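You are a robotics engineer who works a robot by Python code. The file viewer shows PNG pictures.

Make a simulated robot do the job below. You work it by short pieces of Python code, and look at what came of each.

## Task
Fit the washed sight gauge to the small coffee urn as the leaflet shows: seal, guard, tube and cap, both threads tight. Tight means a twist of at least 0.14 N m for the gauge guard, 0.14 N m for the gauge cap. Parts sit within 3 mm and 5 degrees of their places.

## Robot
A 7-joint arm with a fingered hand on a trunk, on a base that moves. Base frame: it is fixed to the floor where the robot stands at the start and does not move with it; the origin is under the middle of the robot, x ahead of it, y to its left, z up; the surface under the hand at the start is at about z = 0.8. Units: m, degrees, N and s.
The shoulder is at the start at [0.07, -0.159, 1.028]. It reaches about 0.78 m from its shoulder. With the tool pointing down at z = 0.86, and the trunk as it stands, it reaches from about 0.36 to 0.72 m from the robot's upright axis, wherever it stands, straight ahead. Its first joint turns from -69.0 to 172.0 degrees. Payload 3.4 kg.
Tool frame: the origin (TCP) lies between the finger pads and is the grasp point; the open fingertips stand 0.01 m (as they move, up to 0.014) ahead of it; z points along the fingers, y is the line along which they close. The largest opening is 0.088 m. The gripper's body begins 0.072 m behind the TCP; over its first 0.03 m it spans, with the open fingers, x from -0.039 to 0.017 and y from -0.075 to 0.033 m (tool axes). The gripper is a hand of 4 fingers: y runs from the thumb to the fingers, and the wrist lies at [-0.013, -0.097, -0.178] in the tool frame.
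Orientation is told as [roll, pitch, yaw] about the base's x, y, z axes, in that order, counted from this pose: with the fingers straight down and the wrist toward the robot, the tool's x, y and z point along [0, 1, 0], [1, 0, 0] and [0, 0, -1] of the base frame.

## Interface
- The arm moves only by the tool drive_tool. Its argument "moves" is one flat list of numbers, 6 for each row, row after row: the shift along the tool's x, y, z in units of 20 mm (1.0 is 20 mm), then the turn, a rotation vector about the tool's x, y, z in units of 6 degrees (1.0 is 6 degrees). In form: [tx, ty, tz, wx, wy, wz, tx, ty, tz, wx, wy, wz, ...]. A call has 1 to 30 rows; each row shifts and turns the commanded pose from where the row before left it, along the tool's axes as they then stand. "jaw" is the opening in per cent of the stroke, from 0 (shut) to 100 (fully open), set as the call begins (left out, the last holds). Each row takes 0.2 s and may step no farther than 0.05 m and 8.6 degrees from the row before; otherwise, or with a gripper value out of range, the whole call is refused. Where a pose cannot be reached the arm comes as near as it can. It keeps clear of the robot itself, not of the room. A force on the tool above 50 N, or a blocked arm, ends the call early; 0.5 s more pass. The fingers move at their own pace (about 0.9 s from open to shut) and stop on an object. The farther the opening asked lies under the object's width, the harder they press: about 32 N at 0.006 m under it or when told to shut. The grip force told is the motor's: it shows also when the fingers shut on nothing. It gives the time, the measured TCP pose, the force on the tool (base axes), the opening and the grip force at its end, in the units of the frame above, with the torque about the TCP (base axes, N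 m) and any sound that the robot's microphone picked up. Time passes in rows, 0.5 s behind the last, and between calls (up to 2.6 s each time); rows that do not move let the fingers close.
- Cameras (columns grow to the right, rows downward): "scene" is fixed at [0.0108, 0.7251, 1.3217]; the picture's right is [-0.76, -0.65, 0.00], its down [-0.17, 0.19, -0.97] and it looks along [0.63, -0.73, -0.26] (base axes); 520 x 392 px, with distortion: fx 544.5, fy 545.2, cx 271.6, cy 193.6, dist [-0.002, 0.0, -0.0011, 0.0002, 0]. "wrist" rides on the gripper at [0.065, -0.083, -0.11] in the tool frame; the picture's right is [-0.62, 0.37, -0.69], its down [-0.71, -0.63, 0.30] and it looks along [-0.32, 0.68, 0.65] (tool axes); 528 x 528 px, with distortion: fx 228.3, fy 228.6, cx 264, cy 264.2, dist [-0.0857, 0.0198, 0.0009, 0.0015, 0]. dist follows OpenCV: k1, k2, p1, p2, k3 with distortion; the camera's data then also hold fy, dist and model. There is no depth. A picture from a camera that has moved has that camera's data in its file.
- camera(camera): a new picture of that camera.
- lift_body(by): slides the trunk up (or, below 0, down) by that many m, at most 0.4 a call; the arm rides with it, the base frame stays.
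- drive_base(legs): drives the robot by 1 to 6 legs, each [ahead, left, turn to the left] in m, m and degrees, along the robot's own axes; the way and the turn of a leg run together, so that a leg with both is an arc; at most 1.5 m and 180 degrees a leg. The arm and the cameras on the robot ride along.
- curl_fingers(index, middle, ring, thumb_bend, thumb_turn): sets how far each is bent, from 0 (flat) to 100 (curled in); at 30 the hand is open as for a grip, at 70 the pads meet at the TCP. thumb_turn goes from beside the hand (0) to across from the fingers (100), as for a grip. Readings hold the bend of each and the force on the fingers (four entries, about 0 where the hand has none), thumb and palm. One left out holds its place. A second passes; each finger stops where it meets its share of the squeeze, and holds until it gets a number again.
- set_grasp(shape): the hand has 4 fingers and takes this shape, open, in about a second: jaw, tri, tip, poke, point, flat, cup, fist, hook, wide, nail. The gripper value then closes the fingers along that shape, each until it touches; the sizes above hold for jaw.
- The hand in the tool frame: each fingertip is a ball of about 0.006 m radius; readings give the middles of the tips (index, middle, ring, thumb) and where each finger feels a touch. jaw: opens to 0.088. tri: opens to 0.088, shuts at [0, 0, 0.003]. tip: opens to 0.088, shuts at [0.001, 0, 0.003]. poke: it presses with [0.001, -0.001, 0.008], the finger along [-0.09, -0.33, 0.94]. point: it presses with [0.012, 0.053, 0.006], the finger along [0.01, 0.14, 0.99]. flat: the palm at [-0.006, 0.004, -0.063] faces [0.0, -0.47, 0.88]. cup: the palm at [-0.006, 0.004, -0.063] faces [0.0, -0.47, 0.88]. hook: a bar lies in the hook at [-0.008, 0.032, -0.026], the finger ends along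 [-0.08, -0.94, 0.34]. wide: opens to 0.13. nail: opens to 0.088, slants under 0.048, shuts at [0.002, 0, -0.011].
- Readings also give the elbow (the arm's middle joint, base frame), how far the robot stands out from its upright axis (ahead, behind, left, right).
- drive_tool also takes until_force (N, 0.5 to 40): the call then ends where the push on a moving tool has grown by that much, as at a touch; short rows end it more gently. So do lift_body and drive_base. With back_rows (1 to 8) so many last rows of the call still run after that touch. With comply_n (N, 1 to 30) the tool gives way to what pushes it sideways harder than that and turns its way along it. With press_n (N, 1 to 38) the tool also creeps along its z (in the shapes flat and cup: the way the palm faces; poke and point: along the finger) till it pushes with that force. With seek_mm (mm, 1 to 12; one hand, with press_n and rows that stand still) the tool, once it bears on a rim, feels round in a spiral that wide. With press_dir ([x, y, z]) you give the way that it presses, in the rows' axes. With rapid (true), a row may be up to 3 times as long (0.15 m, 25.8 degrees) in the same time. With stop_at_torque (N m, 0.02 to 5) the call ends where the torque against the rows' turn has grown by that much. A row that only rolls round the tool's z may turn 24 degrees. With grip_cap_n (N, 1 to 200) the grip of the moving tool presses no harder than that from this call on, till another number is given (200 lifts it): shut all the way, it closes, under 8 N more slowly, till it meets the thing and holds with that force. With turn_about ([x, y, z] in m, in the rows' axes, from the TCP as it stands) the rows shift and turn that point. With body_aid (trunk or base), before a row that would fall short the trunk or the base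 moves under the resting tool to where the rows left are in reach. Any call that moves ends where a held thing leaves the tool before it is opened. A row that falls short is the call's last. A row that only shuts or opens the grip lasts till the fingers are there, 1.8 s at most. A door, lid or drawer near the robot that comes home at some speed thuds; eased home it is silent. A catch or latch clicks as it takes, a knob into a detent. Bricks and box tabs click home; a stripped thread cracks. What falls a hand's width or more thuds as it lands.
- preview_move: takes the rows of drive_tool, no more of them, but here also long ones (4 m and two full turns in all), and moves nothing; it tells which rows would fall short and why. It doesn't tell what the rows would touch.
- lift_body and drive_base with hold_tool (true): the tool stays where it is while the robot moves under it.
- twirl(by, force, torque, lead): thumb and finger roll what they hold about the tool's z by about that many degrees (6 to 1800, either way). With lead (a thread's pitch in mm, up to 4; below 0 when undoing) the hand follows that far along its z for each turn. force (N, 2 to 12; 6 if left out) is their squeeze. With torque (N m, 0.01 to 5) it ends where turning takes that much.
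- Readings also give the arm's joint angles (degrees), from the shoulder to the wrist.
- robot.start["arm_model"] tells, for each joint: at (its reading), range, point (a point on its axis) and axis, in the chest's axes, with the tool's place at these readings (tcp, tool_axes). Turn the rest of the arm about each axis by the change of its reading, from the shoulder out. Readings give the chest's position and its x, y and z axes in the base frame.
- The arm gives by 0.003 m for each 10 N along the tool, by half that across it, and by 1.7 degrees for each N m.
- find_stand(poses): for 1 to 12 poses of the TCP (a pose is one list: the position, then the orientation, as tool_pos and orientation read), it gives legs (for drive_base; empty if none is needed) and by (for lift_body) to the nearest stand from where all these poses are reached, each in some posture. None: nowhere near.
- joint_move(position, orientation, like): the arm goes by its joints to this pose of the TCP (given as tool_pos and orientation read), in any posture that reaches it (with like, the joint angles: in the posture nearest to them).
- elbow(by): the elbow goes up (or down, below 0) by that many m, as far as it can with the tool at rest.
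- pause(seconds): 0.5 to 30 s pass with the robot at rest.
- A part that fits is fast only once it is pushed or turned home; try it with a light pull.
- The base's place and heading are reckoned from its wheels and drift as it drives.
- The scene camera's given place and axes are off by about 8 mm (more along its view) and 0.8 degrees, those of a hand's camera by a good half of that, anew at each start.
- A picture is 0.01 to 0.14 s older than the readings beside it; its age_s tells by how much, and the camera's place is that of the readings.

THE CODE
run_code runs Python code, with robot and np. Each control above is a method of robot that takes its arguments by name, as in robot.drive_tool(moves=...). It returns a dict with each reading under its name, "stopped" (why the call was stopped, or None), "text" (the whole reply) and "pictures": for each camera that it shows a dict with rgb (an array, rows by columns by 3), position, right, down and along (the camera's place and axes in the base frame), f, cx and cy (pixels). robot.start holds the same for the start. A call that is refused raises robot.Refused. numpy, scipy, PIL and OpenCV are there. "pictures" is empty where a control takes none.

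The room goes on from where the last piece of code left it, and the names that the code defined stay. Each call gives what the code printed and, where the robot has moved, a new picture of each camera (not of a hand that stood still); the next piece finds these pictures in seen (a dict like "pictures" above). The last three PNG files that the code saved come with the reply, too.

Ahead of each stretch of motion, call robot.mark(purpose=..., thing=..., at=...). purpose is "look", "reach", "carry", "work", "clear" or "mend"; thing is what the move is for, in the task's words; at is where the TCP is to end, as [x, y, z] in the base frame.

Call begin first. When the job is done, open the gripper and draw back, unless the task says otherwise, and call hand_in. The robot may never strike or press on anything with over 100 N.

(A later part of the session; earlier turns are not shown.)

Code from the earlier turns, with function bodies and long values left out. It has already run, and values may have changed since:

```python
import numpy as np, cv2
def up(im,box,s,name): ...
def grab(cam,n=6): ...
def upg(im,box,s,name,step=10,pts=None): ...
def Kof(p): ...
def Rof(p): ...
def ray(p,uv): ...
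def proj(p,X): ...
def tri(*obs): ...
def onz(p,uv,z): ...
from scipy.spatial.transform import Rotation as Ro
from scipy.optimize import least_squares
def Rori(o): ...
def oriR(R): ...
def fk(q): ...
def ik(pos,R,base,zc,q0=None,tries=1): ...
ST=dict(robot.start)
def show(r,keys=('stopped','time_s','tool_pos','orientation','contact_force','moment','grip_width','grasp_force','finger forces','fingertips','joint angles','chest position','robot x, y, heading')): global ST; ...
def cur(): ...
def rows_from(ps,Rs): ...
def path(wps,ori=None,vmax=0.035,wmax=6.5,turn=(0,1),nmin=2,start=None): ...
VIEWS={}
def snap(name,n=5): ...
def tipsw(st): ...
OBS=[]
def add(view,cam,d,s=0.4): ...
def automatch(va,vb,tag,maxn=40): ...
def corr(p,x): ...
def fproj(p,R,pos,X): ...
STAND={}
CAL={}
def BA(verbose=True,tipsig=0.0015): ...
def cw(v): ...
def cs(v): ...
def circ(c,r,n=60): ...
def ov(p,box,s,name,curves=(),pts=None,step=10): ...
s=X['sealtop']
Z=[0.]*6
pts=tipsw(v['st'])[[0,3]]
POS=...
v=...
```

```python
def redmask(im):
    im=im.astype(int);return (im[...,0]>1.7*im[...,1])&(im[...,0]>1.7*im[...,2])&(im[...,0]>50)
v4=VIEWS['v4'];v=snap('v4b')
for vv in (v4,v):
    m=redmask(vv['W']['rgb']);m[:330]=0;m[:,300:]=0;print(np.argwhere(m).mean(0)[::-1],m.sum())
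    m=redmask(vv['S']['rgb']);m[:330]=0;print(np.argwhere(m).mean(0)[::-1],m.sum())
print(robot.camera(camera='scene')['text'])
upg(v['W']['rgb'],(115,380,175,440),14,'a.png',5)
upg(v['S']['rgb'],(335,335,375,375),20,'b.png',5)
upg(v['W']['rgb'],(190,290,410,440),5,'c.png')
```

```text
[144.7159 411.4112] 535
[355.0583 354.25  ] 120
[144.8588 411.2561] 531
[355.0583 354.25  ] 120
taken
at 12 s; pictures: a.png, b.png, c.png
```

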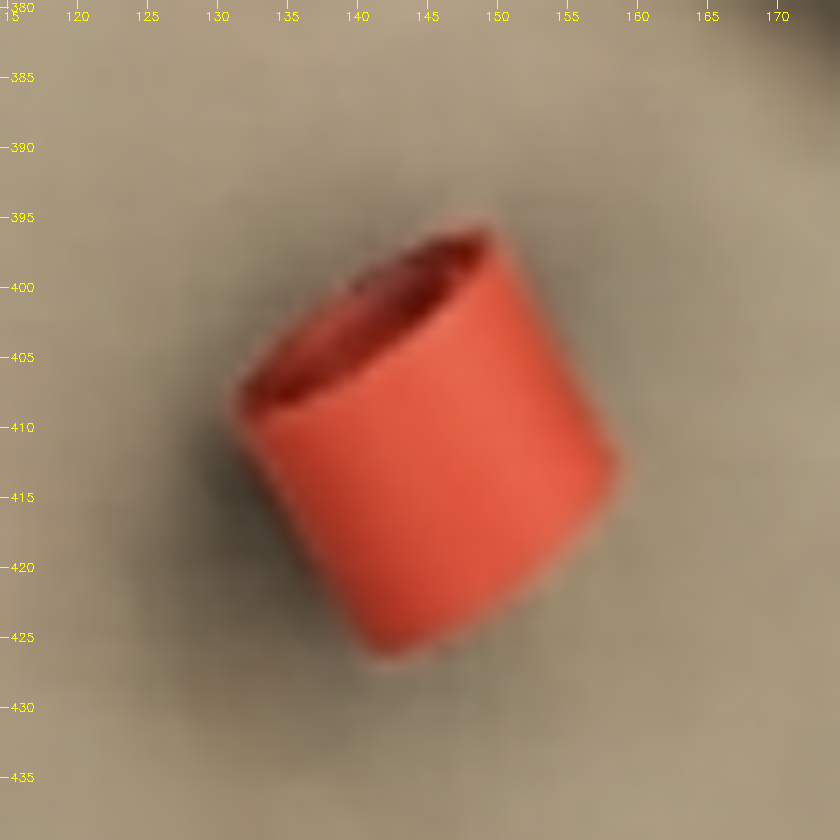

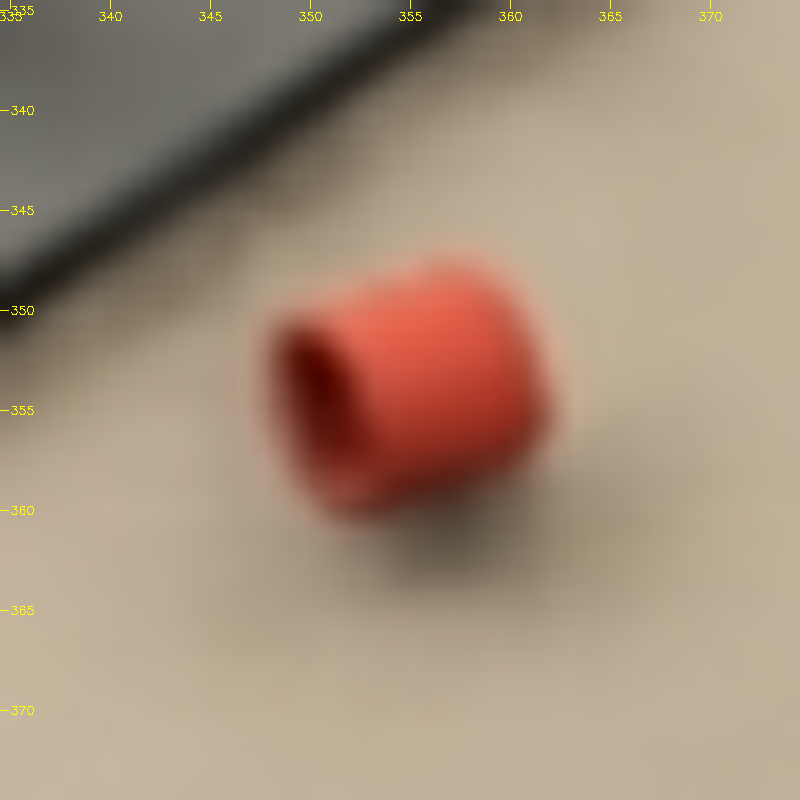

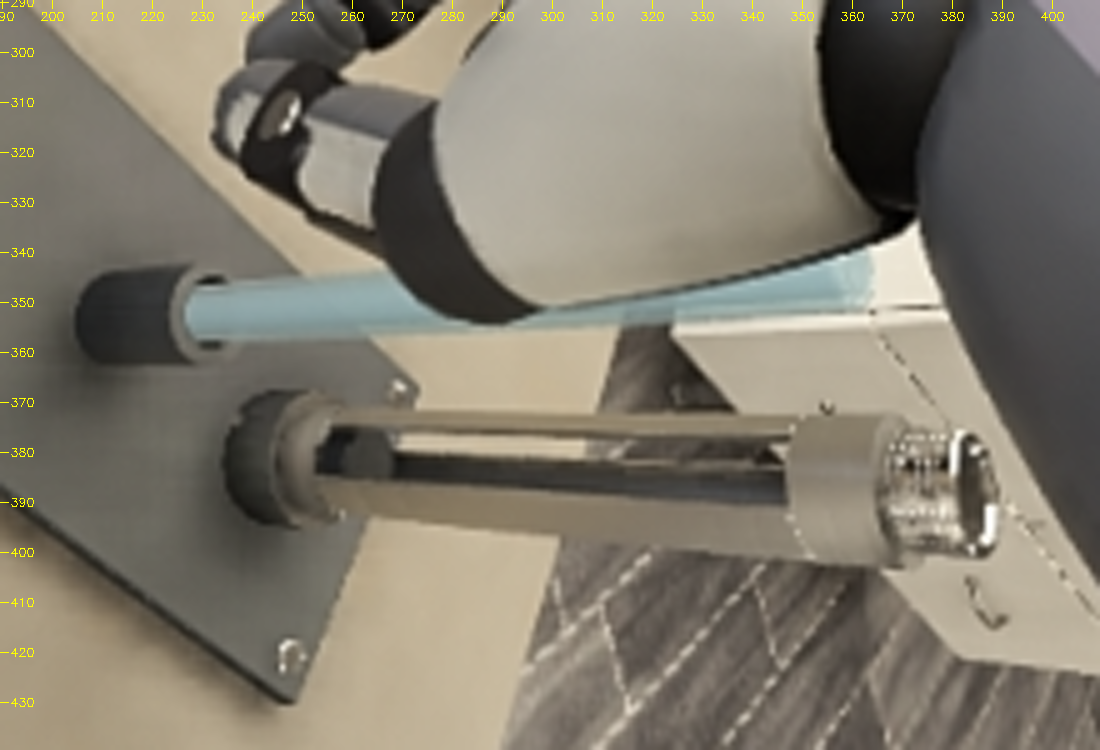

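```python
add('v4','W',dict(screwA=(139.6,242.6),screwB=(83.3,286.4)),0.7)
from scipy.spatial import ConvexHull
from scipy import ndimage as ndi
def redness(im):
    im=im.astype(float);return im[...,0]-0.5*(im[...,1]+im[...,2])
def contour(im,box,thr=None):
    x0,y0,x1,y1=box;s=8
    f=im.astype(float)[y0:y1,x0:x1];r=(f[...,0]-f[...,1])/(f[...,0]+f[...,1]+20)
    r=cv2.resize(r.astype(np.float32),None,fx=s,fy=s,interpolation=cv2.INTER_CUBIC)
    m=(r>(0.21 if thr is None else thr)).astype(np.uint8)
    c=max(cv2.findContours(m,cv2.RETR_EXTERNAL,cv2.CHAIN_APPROX_NONE)[0],key=len)[:,0,:]
    return (c[::6]+0.5)/s-0.5+[x0,y0]
def cyl(c,a,prof,n=48):
    a=np.array(a,float);a/=np.linalg.norm(a);u=np.cross(a,[0.3,0.5,0.81]);u/=np.linalg.norm(u);w=np.cross(a,u);t=np.linspace(0,2*np.pi,n,endpoint=False)
    return [np.array(c)+h*a+r*(np.cos(t)[:,None]*u+np.sin(t)[:,None]*w) for h,r in prof]
def hulld(p,rings,pts):
    H=ConvexHull(proj(p,np.concatenate(rings)));return (pts@H.equations[:,:2].T+H.equations[:,2]).max(1)
v=VIEWS['v4b'];Wc,Sc=cw(v),cs(v)
cW=contour(v['W']['rgb'],(120,385,170,435));cS=contour(v['S']['rgb'],(340,340,370,368))
c0=tri((Wc,(144.8,411.3)),(Sc,(355,354.2)));print(c0)
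def f(x):
    a=[np.cos(x[3]),np.sin(x[3]),0];r=cyl(x[:3],a,[(x[4]/2,x[5]),(-x[4]/2,x[6])])
    return np.r_[hulld(Wc,r,cW),0.7*hulld(Sc,r,cS)]
s_=least_squares(f,np.r_[c0[0],1.7,.019,.009,.009],x_scale=[.001]*3+[.05]+[.001]*3);x=s_.x;print(x,np.degrees(x[3]),np.std(s_.fun))
LY=x.copy();a=[np.cos(x[3]),np.sin(x[3]),0]
ov(Wc,(120,385,170,435),16,'a.png',cyl(x[:3],a,[(x[4]/2,x[5]),(-x[4]/2,x[6]),(x[4]/2,.006)]),step=5)
W2=cw(VIEWS['v2']);c2=contour(W2['rgb'],(185,290,240,335))
def g(x): return hulld(W2,cyl([x[0],x[1],.8266],[0,0,1],[(0,x[2]),(-x[3],x[4])]),c2)
s_=least_squares(g,[.5332,.0262,.009,.019,.009],x_scale=.001);print(s_.x,np.std(s_.fun))
def gam(p,gm=0.55): q=dict(p);q['rgb']=(255*(p['rgb']/255.)**gm).astype(np.uint8);return q
ov(gam(W2),(190,292,240,337),18,'b.png',step=5)
ov(gam(Wc),(120,385,170,435),16,'c.png',step=5)
```

```text
(array([ 0.4658, -0.0104,  0.8101]), [0.0, 0.0])
[ 0.4663 -0.0105  0.81    1.1805  0.0178  0.0093  0.0092] 67.63581691473314 0.2383109805125748
[0.5334 0.0258 0.0091 0.0188 0.009 ] 0.15438219133026082
at 12 s; pictures: a.png, b.png, c.png
```

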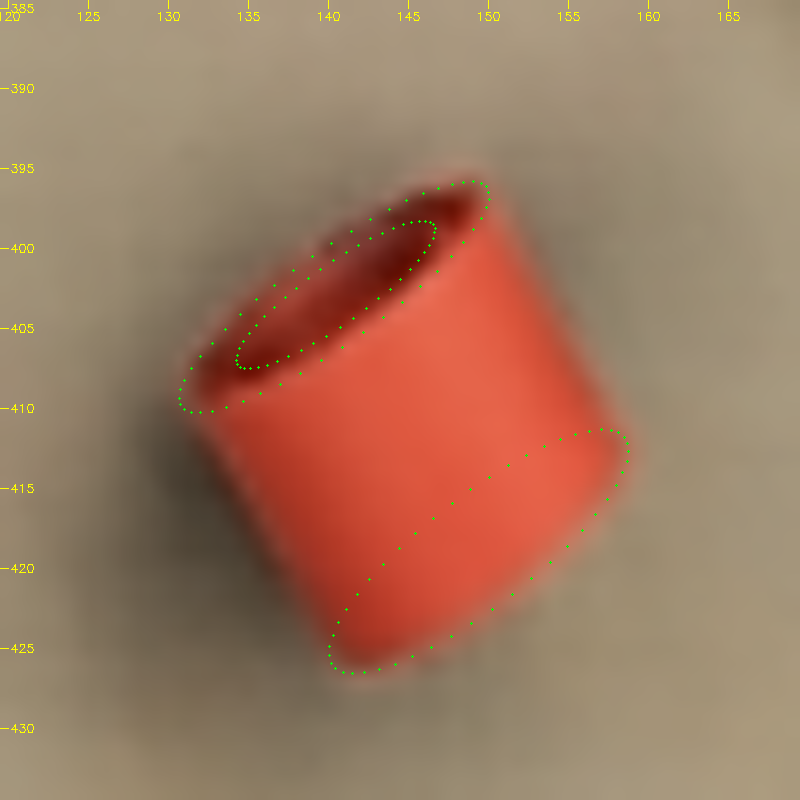

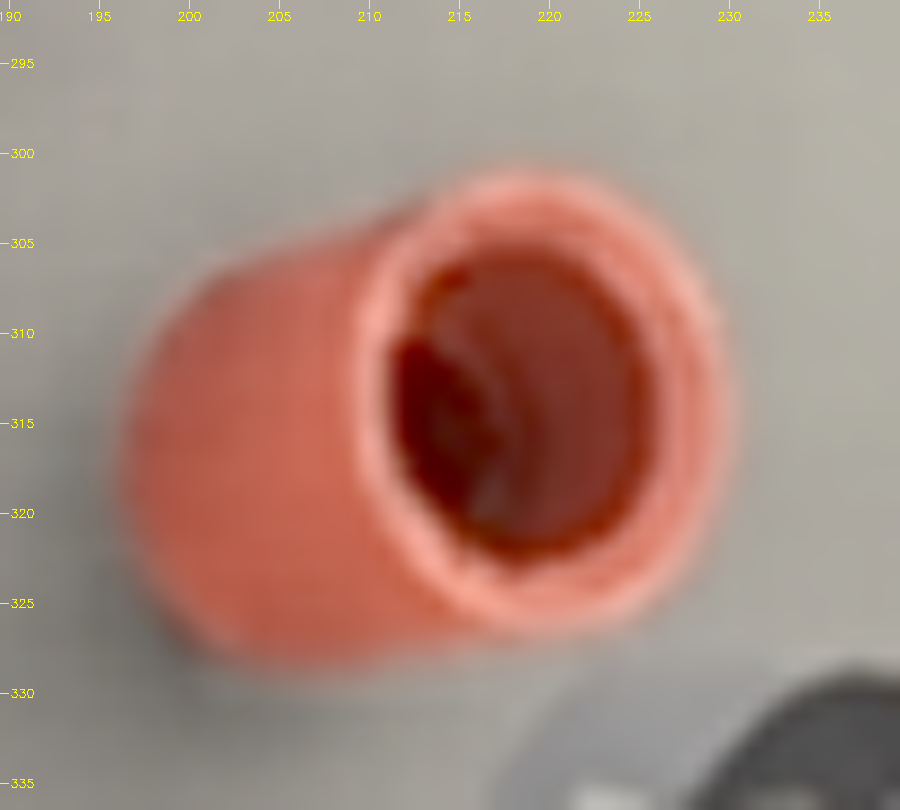

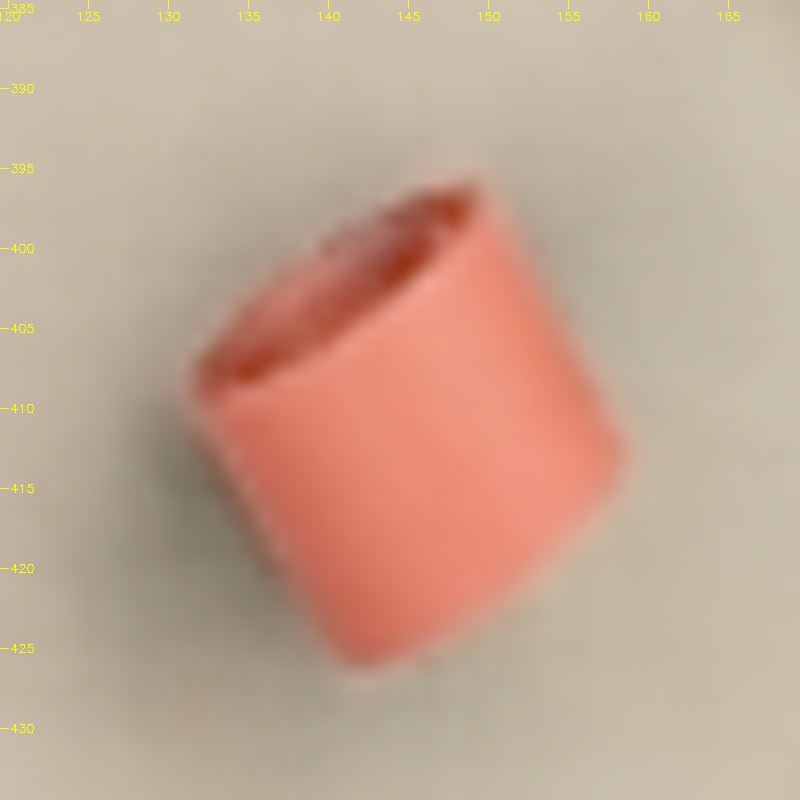

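```python
CMD=[np.array(ST['tool_pos']),Rori(ST['orientation'])]
def apply_rows(rows,start):
    p,R=start[0].copy(),start[1].copy()
    for r in np.array(rows).reshape(-1,6):
        p=p+R@r[:3]*0.02;R=R@Ro.from_rotvec(np.radians(r[3:]*6)).as_matrix()
    return [p,R]
def drive(rows,quiet=False,**kw):
    global CMD,ST
    r=robot.drive_tool(moves=[float(x) for x in rows],**kw)
    if quiet: ST=r
    else: show(r)
    if r['stopped'] or 'press_n' in kw or 'comply_n' in kw: CMD=list(cur())
    else: CMD=apply_rows(rows,CMD)
    if not quiet: print('cmd',CMD[0],oriR(CMD[1]).round(2),'err mm',(np.array(r['tool_pos'])-CMD[0])*1e3)
    return r
def go(wps,ori=None,vmax=0.035,wmax=6.5,turn=(0,1),nmin=2,**kw):
    return drive(path(wps,ori,vmax,wmax,turn,nmin,start=CMD),**kw)
yaw=np.degrees(LY[3])-90;a=np.array([np.cos(LY[3]),np.sin(LY[3]),0])
PIN=np.array([0.0002,-0.001,0.003])
R1=Rori([-45,0,yaw]);pin=LY[:3]+0.0015*a
pre=pin-R1@PIN-0.025*R1[:,2]
rows=path([[0.49,0.02,0.90],pre],[-45,0,yaw],start=CMD,turn=(0,0.9))
s1=apply_rows(rows,CMD)
rows2=path([pin-R1@PIN],None,start=s1);s2=apply_rows(rows2,s1)
rows3=path([pin+[0,0,0.003]],[40,0,yaw],start=s2,wmax=8.3)
print(len(rows)//6,len(rows2)//6,len(rows3)//6)
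print(robot.preview_move(moves=rows+rows2+rows3)['text'])
q=np.array(ST['joint angles'])
for roll in (-45,-20,0,20,40):
    q,e,m=ik(pin,Rori([roll,0,yaw]),(0,0,0),1.15,q);print(roll,q.round(0),round(e,2),round(m),fk(q)[2][[3,5]]+[0,0,1.15])
```

```text
12 2 13
every row is in reach
fingertips at the last pose, as now bent (base frame): [[0.472, -0.008, 0.812], [0.451, -0.04, 0.843], [0.443, -0.053, 0.84], [0.462, -0.006, 0.812]]
-45 [ 88. -11.  49.  69.  73.  99. -88.] 0.0 12 [[ 0.3391 -0.0835  1.1215]
 [ 0.4217  0.1359  0.9446]]
-20 [ 97.   2.  49.  93.  67.  81. -66.] 0.0 25 [[ 0.3501 -0.1486  1.1684]
 [ 0.3959  0.0731  0.9813]]
0 [100.  14.  47. 107.  52.  70. -48.] 0.0 37 [[ 0.3456 -0.2037  1.1805]
 [ 0.3725  0.0162  0.9878]]
20 [ 98.  25.  45. 116.  28.  61. -29.] 0.0 28 [[ 0.3318 -0.2591  1.1666]
 [ 0.3496 -0.0393  0.9727]]
40 [ 87.  38.  49. 118.  -1.  55. -14.] 0.0 26 [[ 0.3008 -0.3158  1.1195]
 [ 0.3301 -0.0867  0.9381]]
at 12 s; pictures: scene, wrist
```

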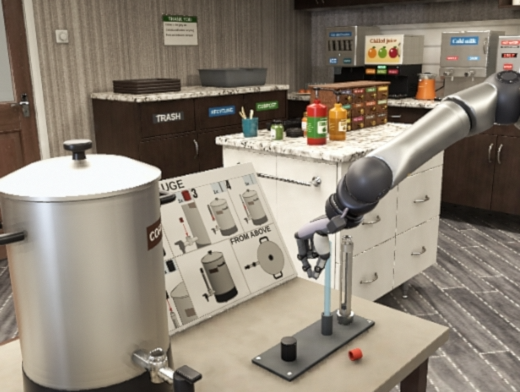

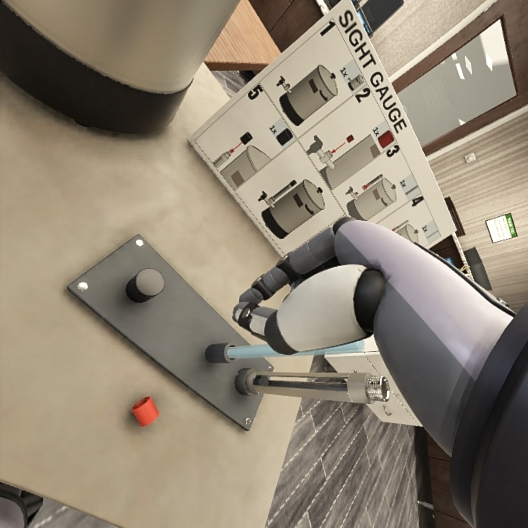

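```python
robot.mark(purpose='mend',thing='seal',at=[float(x) for x in pin])
drive(rows,jaw=40)
v=snap('v5');STAND.pop('v5',None)
pts=tipsw(v['st'])[[0,3]]
rings=cyl(LY[:3],a,[(LY[4]/2,LY[5]),(-LY[4]/2,LY[6]),(LY[4]/2,.006)])
ov(cw(v),(185,260,295,360),9,'a.png',rings,pts)
ov(cs(v),(300,310,390,385),10,'b.png',rings[:2],pts)
ov(gam(cw(v)),(200,290,250,340),16,'c.png',step=5)
```

```text
stopped None
time_s 15.8
tool_pos [0.4749, 0.0092, 0.8303]
orientation [-44.9, 0.0, -22.0]
contact_force [-0.8, 0.1, 0.4]
moment [0.02, -0.04, -0.04]
grip_width 0.0325
grasp_force 0.1
finger forces [0.1, 0.1, 0.0, 0.1, 0.1, 0.1]
fingertips [[-0.0001, 0.0224, 0.0041], [-0.0072, -0.003, -0.0389], [-0.0211, -0.0053, -0.0467], [-0.0005, -0.0233, 0.0025]]
joint angles [92.9, -16.8, 44.3, 66.2, 82.0, 95.7, -90.2]
chest position [0.0013, -0.0, 1.1509]
robot x, y, heading [0.0012, 0.0003, -0.0]
cmd [0.4752 0.0087 0.8299] [-45.     0.   -22.36] err mm [-0.3276  0.4805  0.3851]
at 16 s; pictures: scene, wrist, a.png, b.png, c.png
```

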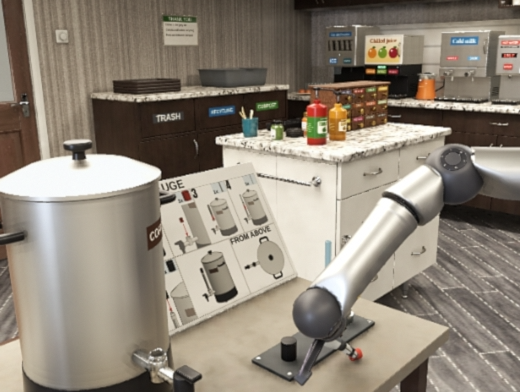

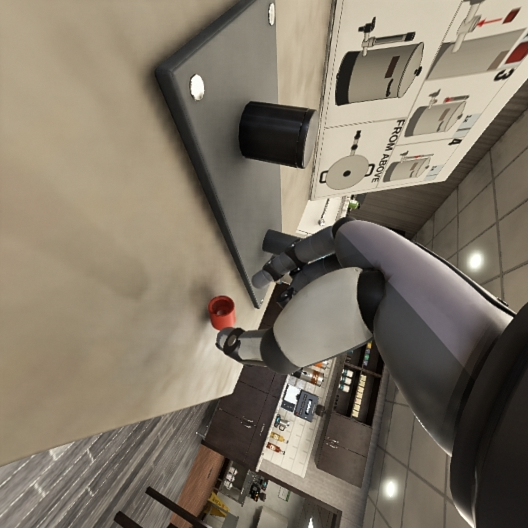

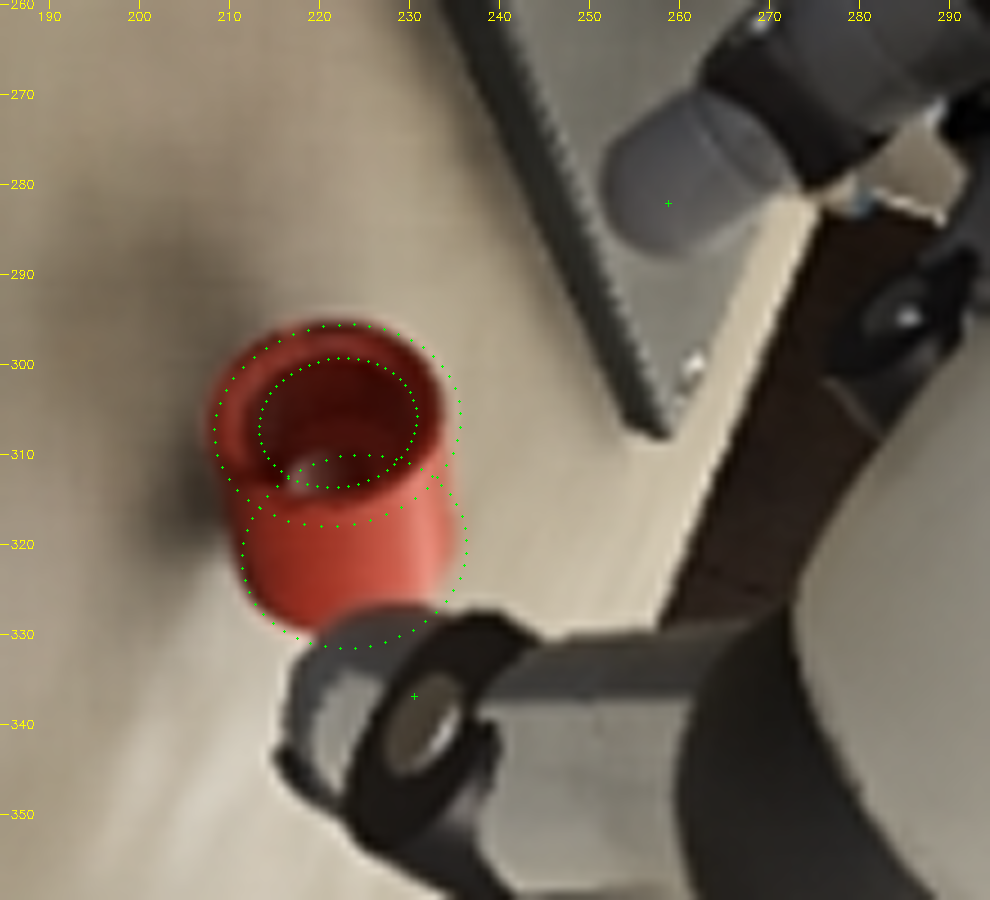

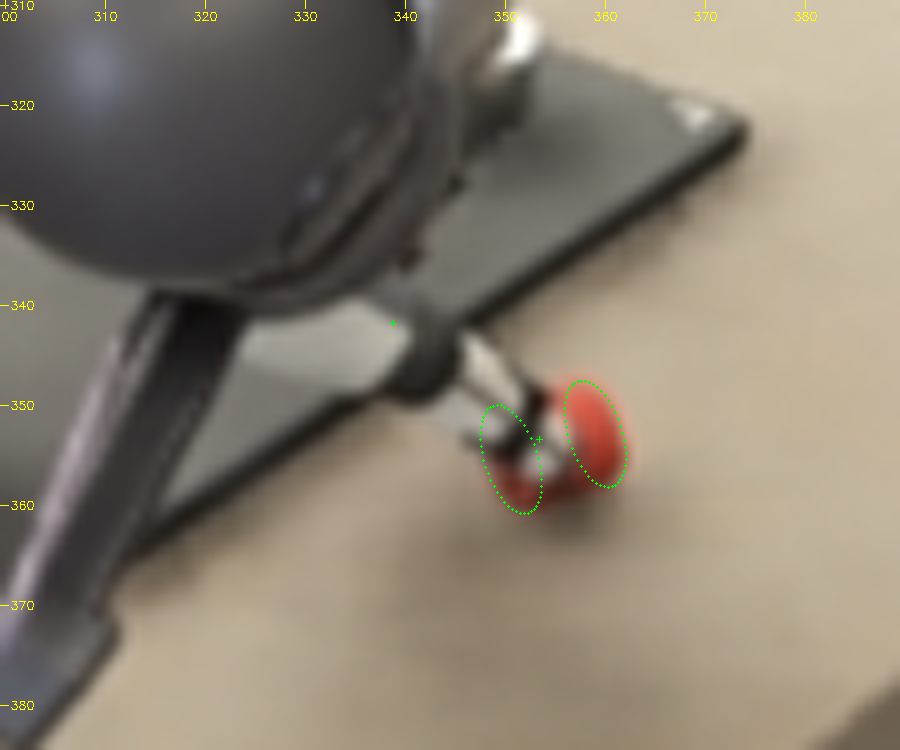

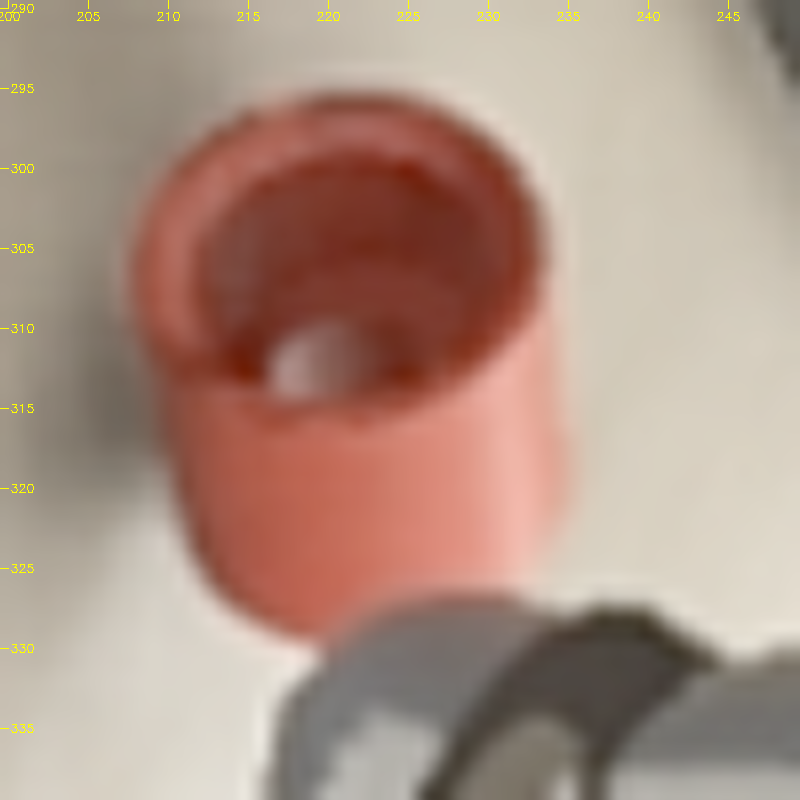

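```python
X=CAL['X'];pts=np.array([X[k] for k in ['screwA','screwB','cB','cC','captop','dot']])
print(proj(cw(v),pts))
ov(cw(v),(145,0,365,200),5,'a.png',[circ(X['captop'],.013)],pts)
v4=VIEWS['v4']
ov(cw(v4),(60,220,200,320),7,'b.png',[circ(X['captop'],.013)],pts)
v3=VIEWS['v3']
ov(cw(v3),(80,150,260,280),6,'c.png',[circ(X['captop'],.013)],pts)
```

```text
[[275.1432  16.1168]
 [201.5971  90.8596]
 [170.0684  73.4387]
 [257.9515 307.524 ]
 [311.518  142.9195]
 [346.3678 173.6141]]
at 16 s; pictures: a.png, b.png, c.png
```

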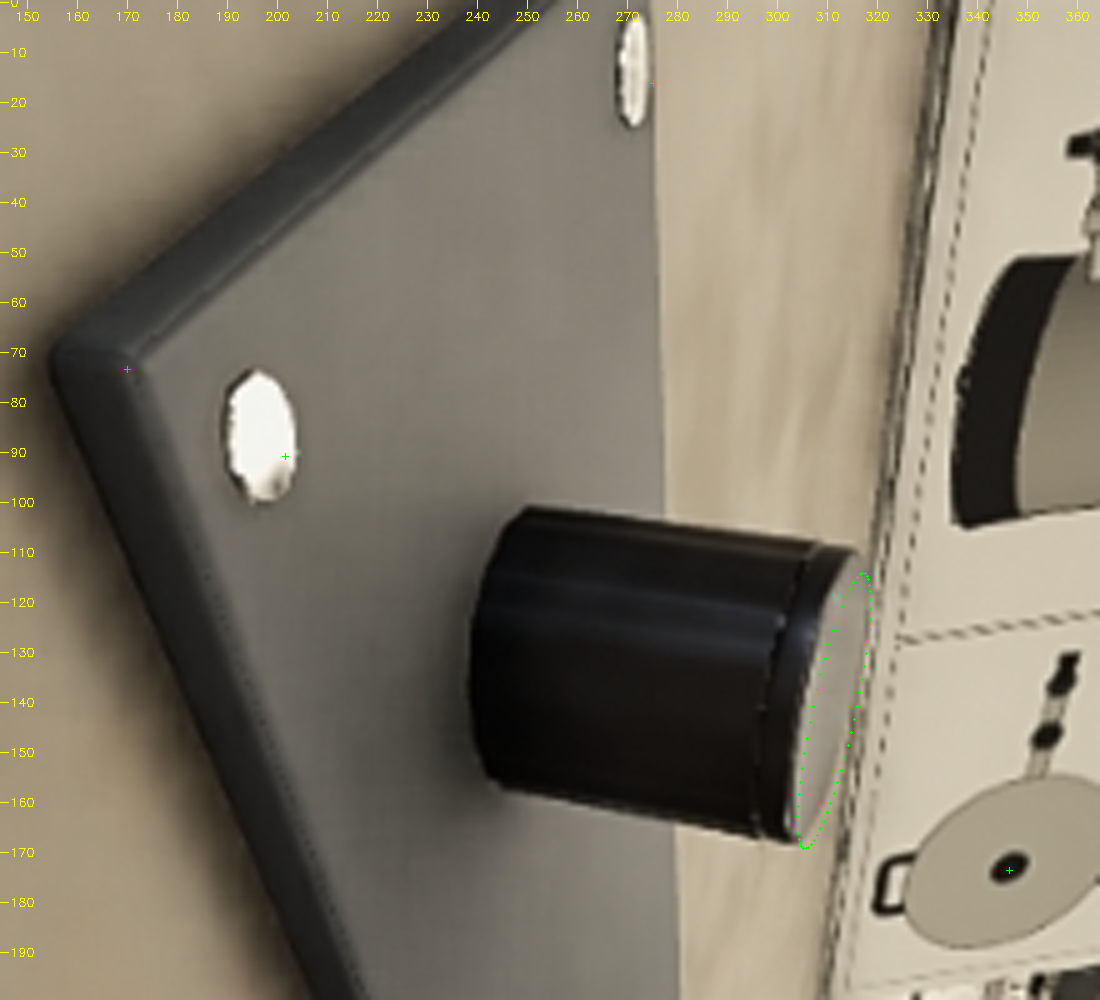

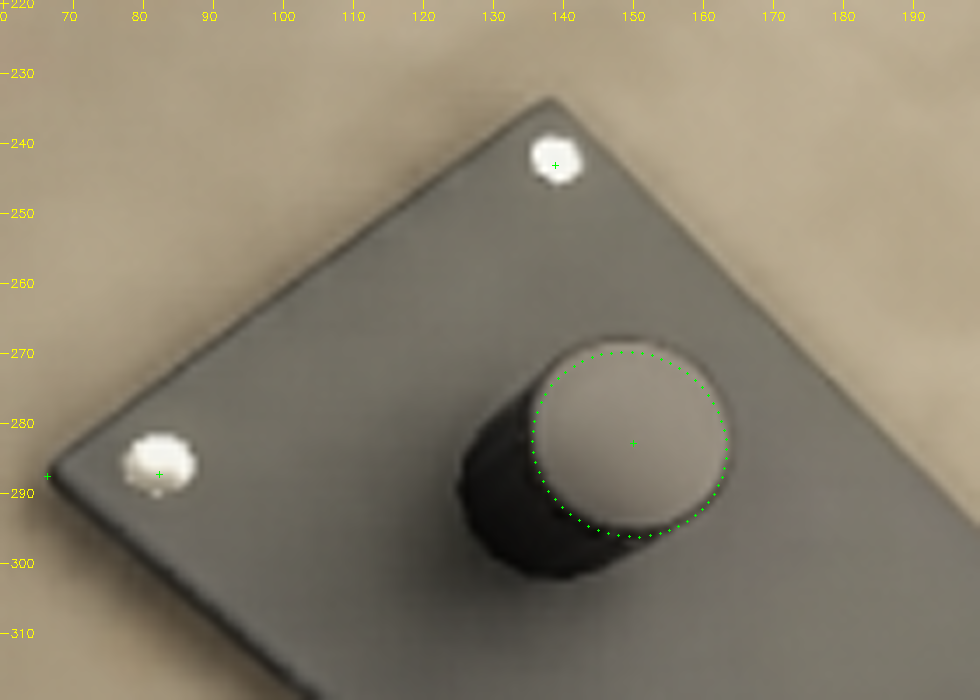

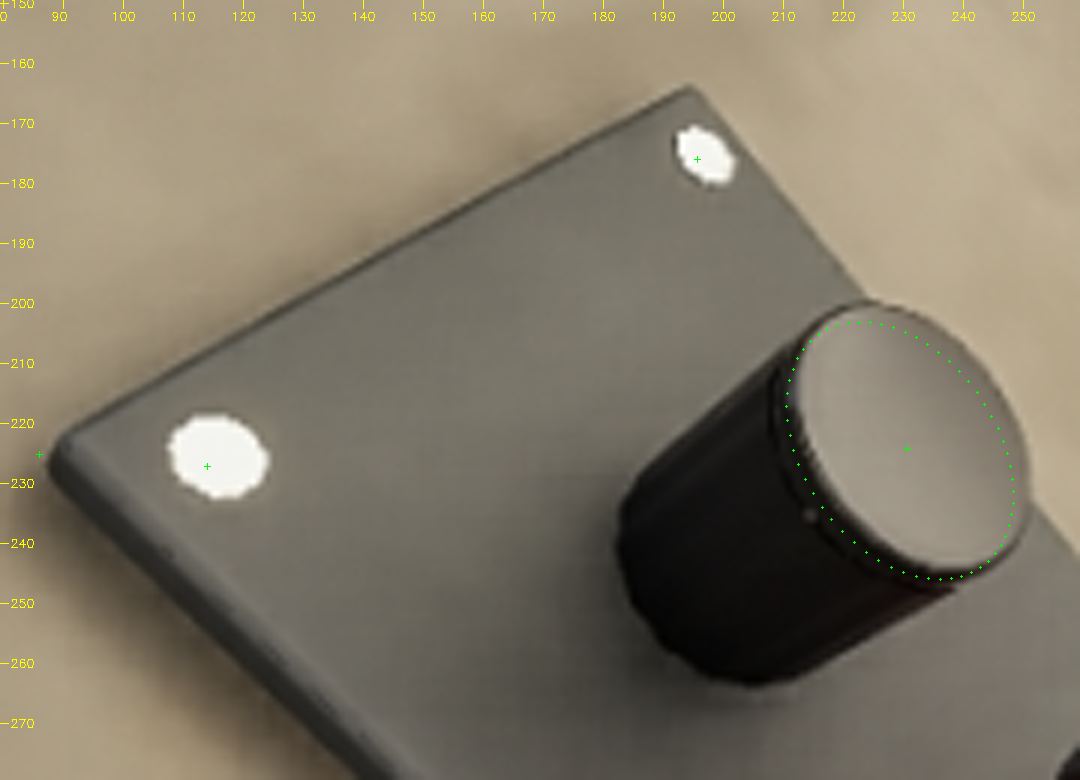

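```python
OBS[:]=[o for o in OBS if not(o[0] in('v3','v4'))]
OBS[:]=[(o[0],o[1],o[2],o[3],1.0 if o[2] in('cA','cB','cC') else o[4]) for o in OBS]
add('v3','W',dict(screwA=(197,175.2),screwB=(115.8,225.6),captop=(232.3,222.2)),0.5)
add('v4','W',dict(screwA=(139,242.2),screwB=(82.3,285.9),captop=(150,281.8)),0.5)
add('v5','W',dict(screwA=(271.2,14.3),screwB=(196.6,87.3),captop=(310.8,141),dot=(346.3,173)),0.8)
add('v5','W',{'#0':(259,280.3)},0.8)
add('v4','W',dict(guardtop=(384.6,388.6),screwC=(247.8,420.8)),0.7);add('v0','S',dict(guardtop=(346.5,236.6)),0.7)
import inspect
_src=None
def view_corr(name,cam='W'):
    v=VIEWS[name];q=corr(v[cam],CAL[cam])
    if cam=='W' and name in CAL['view']:
        xv=CAL['view'][name];Rv=Ro.from_rotvec(xv[3:]).as_matrix();c0=np.array(v['st']['tool_pos'])
        q['position']=Rv@(q['position']-c0)+c0+xv[:3]
        for k in('right','down','along'): q[k]=Rv@q[k]
    return q
BA()
print({k:(x[:3]*1e3).round(1) for k,x in CAL['view'].items()})
W4,W5,Sc=view_corr('v4'),view_corr('v5'),cs(VIEWS['v4b'])
c5=contour(W5['rgb'],(200,290,245,340));c5=c5[~((c5[:,1]>325.5)&(c5[:,0]>219))&~((c5[:,0]>232)&(c5[:,1]>308))]
def f(x):
    a=[np.cos(x[3]),np.sin(x[3]),0];r=cyl(x[:3],a,[(x[4]/2,x[5]),(-x[4]/2,x[5])])
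    return np.r_[hulld(W4,r,cW),0.7*hulld(Sc,r,cS),hulld(W5,r,c5)]
s_=least_squares(f,LY[:6],x_scale=[.001]*3+[.05]+[.001]*2);x=s_.x;print(x,np.degrees(x[3]),np.std(s_.fun))
LY=x.copy();a=np.array([np.cos(x[3]),np.sin(x[3]),0])
ov(W5,(200,285,250,340),16,'c.png',cyl(x[:3],a,[(x[4]/2,x[5]),(-x[4]/2,x[5]),(x[4]/2,.006)]),step=5)
```

```text
W [4.0982 0.7017 7.6277] [ 0.4583 -0.0596  0.0844] sd [0.936  0.9374 0.9332] [0.1378 0.0974 0.1801]
S [ 1.6157 -1.387  -1.5825] [-0.3778  0.4467 -0.676 ]
tip [-0.486  -0.4566 -0.2717 -1.0563 -0.574   0.6203] cost 29.727694699845905 stand []
cA [0.5988 0.1147 0.8071] [1.9 1.2 2. ]
cB [0.51   0.1165 0.8062] [1.3 1.1 1.9]
cC [ 0.506  -0.1445  0.8045] [2.4 4.2 4.1]
captop [0.5511 0.069  0.8427] [1.1 0.9 0.8]
dot [ 0.8021 -0.1706  0.8619] [2.7 2.  1.8]
guardtop [ 0.5462 -0.0994  0.9874] [ 5.6 10.7  4.5]
knob [0.7279 0.326  1.2051] [2.5 1.6 1.5]
screwA [0.5904 0.1061 0.8095] [1.2 1.  0.9]
screwB [0.5182 0.1077 0.809 ] [1.1 1.  0.8]
screwC [ 0.5124 -0.1341  0.8088] [1.5 2.  2. ]
sealtop [0.5339 0.0246 0.8258] [1.3 1.  1.4]
socket [0.5678 0.3301 0.9289] [1.6 1.3 1.4]
tubetop [ 0.5503 -0.0435  0.9923] [1.6 1.6 1.5]
[('v0', 'S', '#0', array([0.2, 0.3])), ('v0', 'S', '#3', array([ 0.4, -0.4])), ('v0', 'W', '#0', array([1. , 2.3])), ('v0', 'W', '#3', array([3. , 3.6])), ('v1', 'W', '#0', array([-0.1, -0.6])), ('v1', 'W', '#3', array([ 0.3, -0.3])), ('v1', 'S', '#0', array([ 0.1, -0.1])), ('v1', 'S', '#3', array([-0.5,  0.1])), ('v2', 'W', '#0', array([ 0. , -1.1])), ('v2', 'W', '#3', array([-1.8, -0.7])), ('v2', 'S', '#0', array([0., 0.])), ('v5', 'W', '#0', array([-0.7,  1. ]))]
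{'v0': array([ 0., -0.,  0.]), 'v1': array([0.1, 0.1, 0.1]), 'v2': array([0.4, 0.1, 0.1]), 'v3': array([-0.6,  0. , -0.3]), 'v4': array([-0.2, -0.3, -0.1]), 'v5': array([0.1, 0. , 0.2])}
[ 0.4664 -0.0123  0.8095  1.2112  0.0177  0.009 ] 69.39787181688328 0.32396983132569324
at 16 s; pictures: c.png
```

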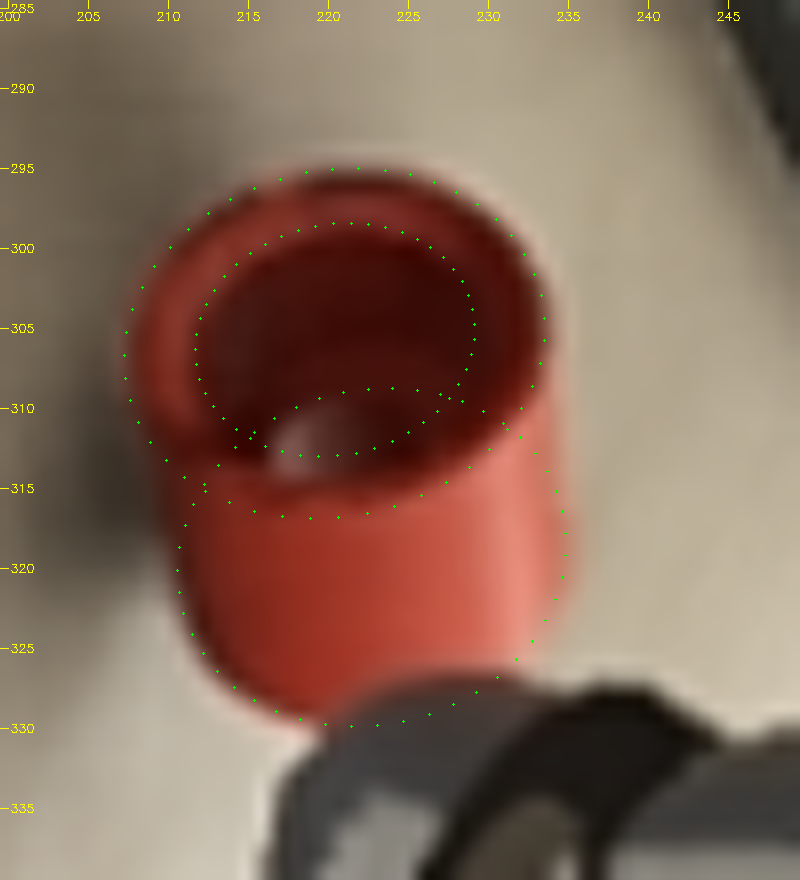

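```python
yaw=np.degrees(LY[3])-90
PIN=np.array([-0.0007,-0.0015,0.0028])
R1=Rori([-45,0,yaw]);pin=LY[:3]+0.001*a+[0,0,0.0003]
go([pin-R1@PIN],[-45,0,yaw],vmax=0.008)
v=snap('v6')
def tipsv(st):
    R=Rori(st['orientation']);t=tipsw(st);return np.array([t[0]+R@CAL['tip'][:3],t[3]+R@CAL['tip'][3:]])
tp=tipsv(v['st']);print(tp,tp.mean(0)-LY[:3])
rings=cyl(LY[:3],a,[(LY[4]/2,LY[5]),(-LY[4]/2,LY[5])])
ov(cw(v),(205,260,295,360),9,'a.png',rings+[np.linspace(tp[0],tp[1],25)],np.r_[tp,[LY[:3]]])
ov(cs(v),(330,330,380,380),16,'b.png',rings[:2],tp)
```

```text
stopped None
time_s 17.4
tool_pos [0.4693, -0.0106, 0.8105]
orientation [-44.8, 0.1, -20.6]
contact_force [-0.1, -0.5, -0.5]
moment [0.02, 0.0, -0.03]
grip_width 0.0325
grasp_force 0.1
finger forces [0.1, 0.1, 0.0, 0.0, 0.1, 0.0]
fingertips [[-0.0001, 0.0224, 0.0041], [-0.0072, -0.003, -0.0389], [-0.0211, -0.0053, -0.0467], [-0.0005, -0.0233, 0.0025]]
joint angles [92.2, -14.4, 42.2, 70.7, 79.9, 93.1, -87.4]
chest position [0.0014, -0.0, 1.1509]
robot x, y, heading [0.0012, 0.0003, -0.0]
cmd [ 0.469  -0.0096  0.8112] [-45.    0.  -20.6] err mm [ 0.2531 -1.0223 -0.7429]
[[ 0.4887 -0.0212  0.8082]
 [ 0.4458 -0.0053  0.8094]] [ 0.0008 -0.001  -0.0007]
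at 17 s; pictures: scene, wrist, a.png, b.png
```

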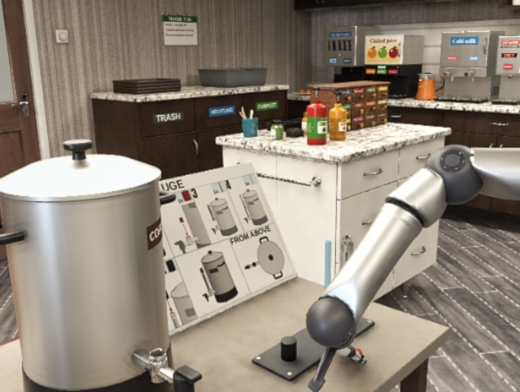

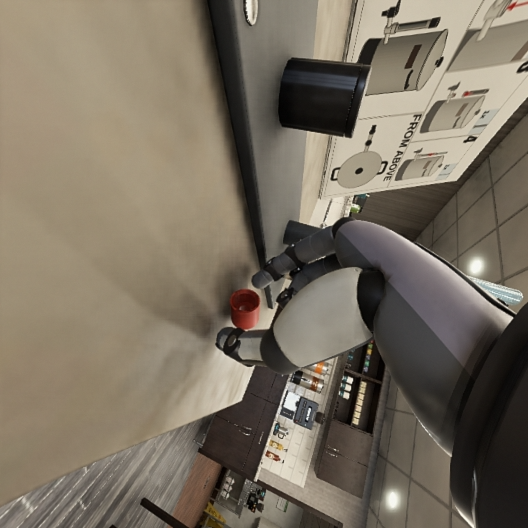

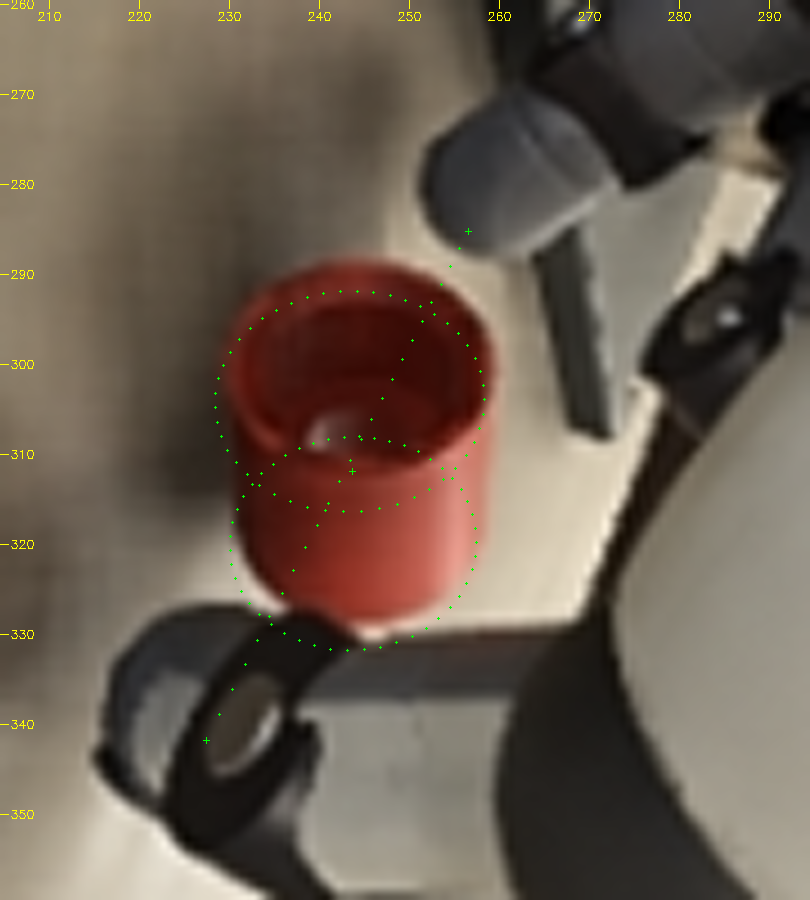

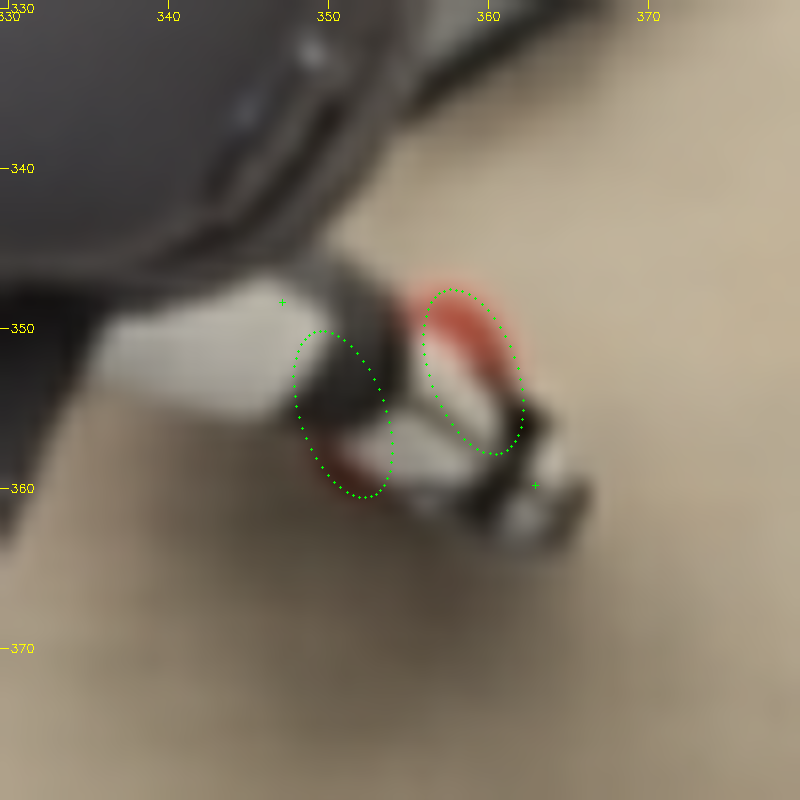

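```python
for n,vv in VIEWS.items():
    R=Rori(vv['st']['orientation']);p=np.array(vv['st']['tool_pos']);W=vv['W']
    print(n,(R.T@(W['position']-p)*1e3).round(1),(R.T@W['along']),(R.T@W['right']),W['age_s'])
r=robot.camera(camera='wrist');print(r.keys());print({k:x for k,x in r['pictures']['wrist'].items() if k!='rgb'})
print({k:x for k,x in seen['wrist'].items() if k!='rgb'})
print({k:x for k,x in ST['pictures']['wrist'].items() if k!='rgb'} if ST['pictures'] else None)
print(ST['text'])
```

```text
v0 [  65.8  -84.  -110.7] [-0.3231  0.6842  0.6538] [-0.6186  0.3702 -0.6931] 0.024
v1 [  63.5  -83.8 -109.1] [-0.3242  0.6841  0.6533] [-0.6198  0.3683 -0.693 ] 0.035
v2 [  63.2  -83.5 -109.5] [-0.323   0.6833  0.6546] [-0.6192  0.3705 -0.6924] 0.042
v3 [  63.5  -81.7 -111.1] [-0.3234  0.6845  0.6532] [-0.6194  0.3687 -0.693 ] 0.038
v4 [  64.3  -82.7 -110.5] [-0.3223  0.6857  0.6526] [-0.6203  0.3678 -0.6928] 0.048
v4b [  64.3  -82.7 -110.5] [-0.3223  0.6857  0.6526] [-0.6203  0.3678 -0.6928] 0.048
v5 [  63.8  -83.5 -109.4] [-0.3246  0.6832  0.6541] [-0.6201  0.3683 -0.6927] 0.043
v6 [  65.7  -81.9 -111.7] [-0.3267  0.6828  0.6535] [-0.6187  0.3681 -0.694 ] 0.028
dict_keys(['stopped', 'text', 'taken', 'pictures'])
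{'position': array([0.4368, 0.1355, 0.8436]), 'right': array([ 0.3637, -0.0833,  0.9278]), 'down': array([-0.8436, -0.4521,  0.29  ]), 'along': array([ 0.3952, -0.8881, -0.2347]), 'f': 228.3, 'cx': 264.0, 'cy': 264.2, 'fy': 228.6, 'dist': array([-0.0857,  0.0198,  0.0009,  0.0015,  0.    ]), 'model': 'radial', 'age_s': 0.028}
{'position': array([0.4368, 0.1355, 0.8436]), 'right': array([ 0.3637, -0.0833,  0.9278]), 'down': array([-0.8436, -0.4521,  0.29  ]), 'along': array([ 0.3952, -0.8881, -0.2347]), 'f': 228.3, 'cx': 264.0, 'cy': 264.2, 'fy': 228.6, 'dist': array([-0.0857,  0.0198,  0.0009,  0.0015,  0.    ]), 'model': 'radial', 'age_s': 0.028}
None
time_s: 17.4
tool_pos: [0.4693, -0.0106, 0.8105]
orientation: [-44.8, 0.1, -20.6]
contact_force: [-0.1, -0.5, -0.5]
moment: [0.02, 0.0, -0.03]
grip_width: 0.0325
grasp_force: 0.1
shape: tip
bend: [53.0, 93.0, 95.0, 55.0, 100.0]
finger forces: [0.1, 0.1, 0.0, 0.0, 0.1, 0.0]
fingertips: [[-0.0001, 0.0224, 0.0041], [-0.0072, -0.003, -0.0389], [-0.0211, -0.0053, -0.0467], [-0.0005, -0.0233, 0.0025]]
joint angles: [92.2, -14.4, 42.2, 70.7, 79.9, 93.1, -87.4]
elbow: [0.3365, -0.0711, 1.1418]
joints allow a turn about the tool's z of: [30.0, -70.0]
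trunk travel left (down, up): [-0.775, 0.065]
robot x, y, heading: [0.0012, 0.0003, -0.0]
stands out: [0.521, 0.225, 0.225, 0.225]
chest position: [0.0014, -0.0, 1.1509]
chest axes: [[1.0, 0.0, -0.0008], [0.0, 1.0, 0.0002], [0.0008, -0.0002, 1.0]]
at 17 s; pictures: none, as the robot has not moved
```

```python
p0=CMD[0]+[0,0,0.001];R0=CMD[1]
r=drive(rows_from([CMD[0],p0],[R0,R0]),jaw=0,grip_cap_n=3)
v7=dict(W=robot.camera(camera='wrist')['pictures']['wrist'])
ok=0.012<r['grip_width']<0.02
if ok:
    pin0=CMD[0]+R0@PIN
    th=np.array([0,2,8,16,24,32,40,48,56,64,72,79,84,86.])
    cl=np.array([0,1.5,2.2,2.2,2.2,2.2,2.2,2.2,2.2,2.2,2.0,1.6,1.0,0.6])*1e-3
    Rs=[Rori([-45+t,0,yaw]) for t in th]
    ps=[pin0+[0,0,0.009*(np.cos(np.radians(t))+np.sin(np.radians(t))-1)+c]-R@PIN for t,c,R in zip(th,cl,Rs)]
    r=drive(rows_from(ps,Rs))
    v8=dict(W=robot.camera(camera='wrist')['pictures']['wrist'],S=robot.camera(camera='scene')['pictures']['scene'])
    drive(Z,jaw=40)
    upg(v8['W']['rgb'],(205,260,295,360),8,'b.png')
upg(v7['W']['rgb'],(205,260,295,360),8,'a.png')
v=snap('v9');upg(v['S']['rgb'],(320,315,400,380),10,'c.png')
```

```text
stopped None
time_s 18.7
tool_pos [0.4702, -0.0095, 0.8125]
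orientation [-44.8, 0.1, -20.6]
contact_force [0.5, 0.2, 0.5]
moment [0.01, 0.03, 0.04]
grip_width 0.0103
grasp_force 3.5
finger forces [3.1, 0.1, 0.0, 0.0, 3.1, 0.0]
fingertips [[0.0001, 0.0105, 0.0037], [-0.0071, -0.0031, -0.0416], [-0.0215, -0.006, -0.0486], [0.0003, -0.0162, 0.003]]
joint angles [92.4, -14.3, 42.3, 70.8, 80.0, 93.1, -87.6]
chest position [0.0013, -0.0, 1.1509]
robot x, y, heading [0.0012, 0.0003, -0.0]
cmd [ 0.469  -0.0096  0.8122] [-45.    0.  -20.6] err mm [1.1531 0.0777 0.2571]
at 19 s; pictures: scene, wrist, a.png, c.png
```

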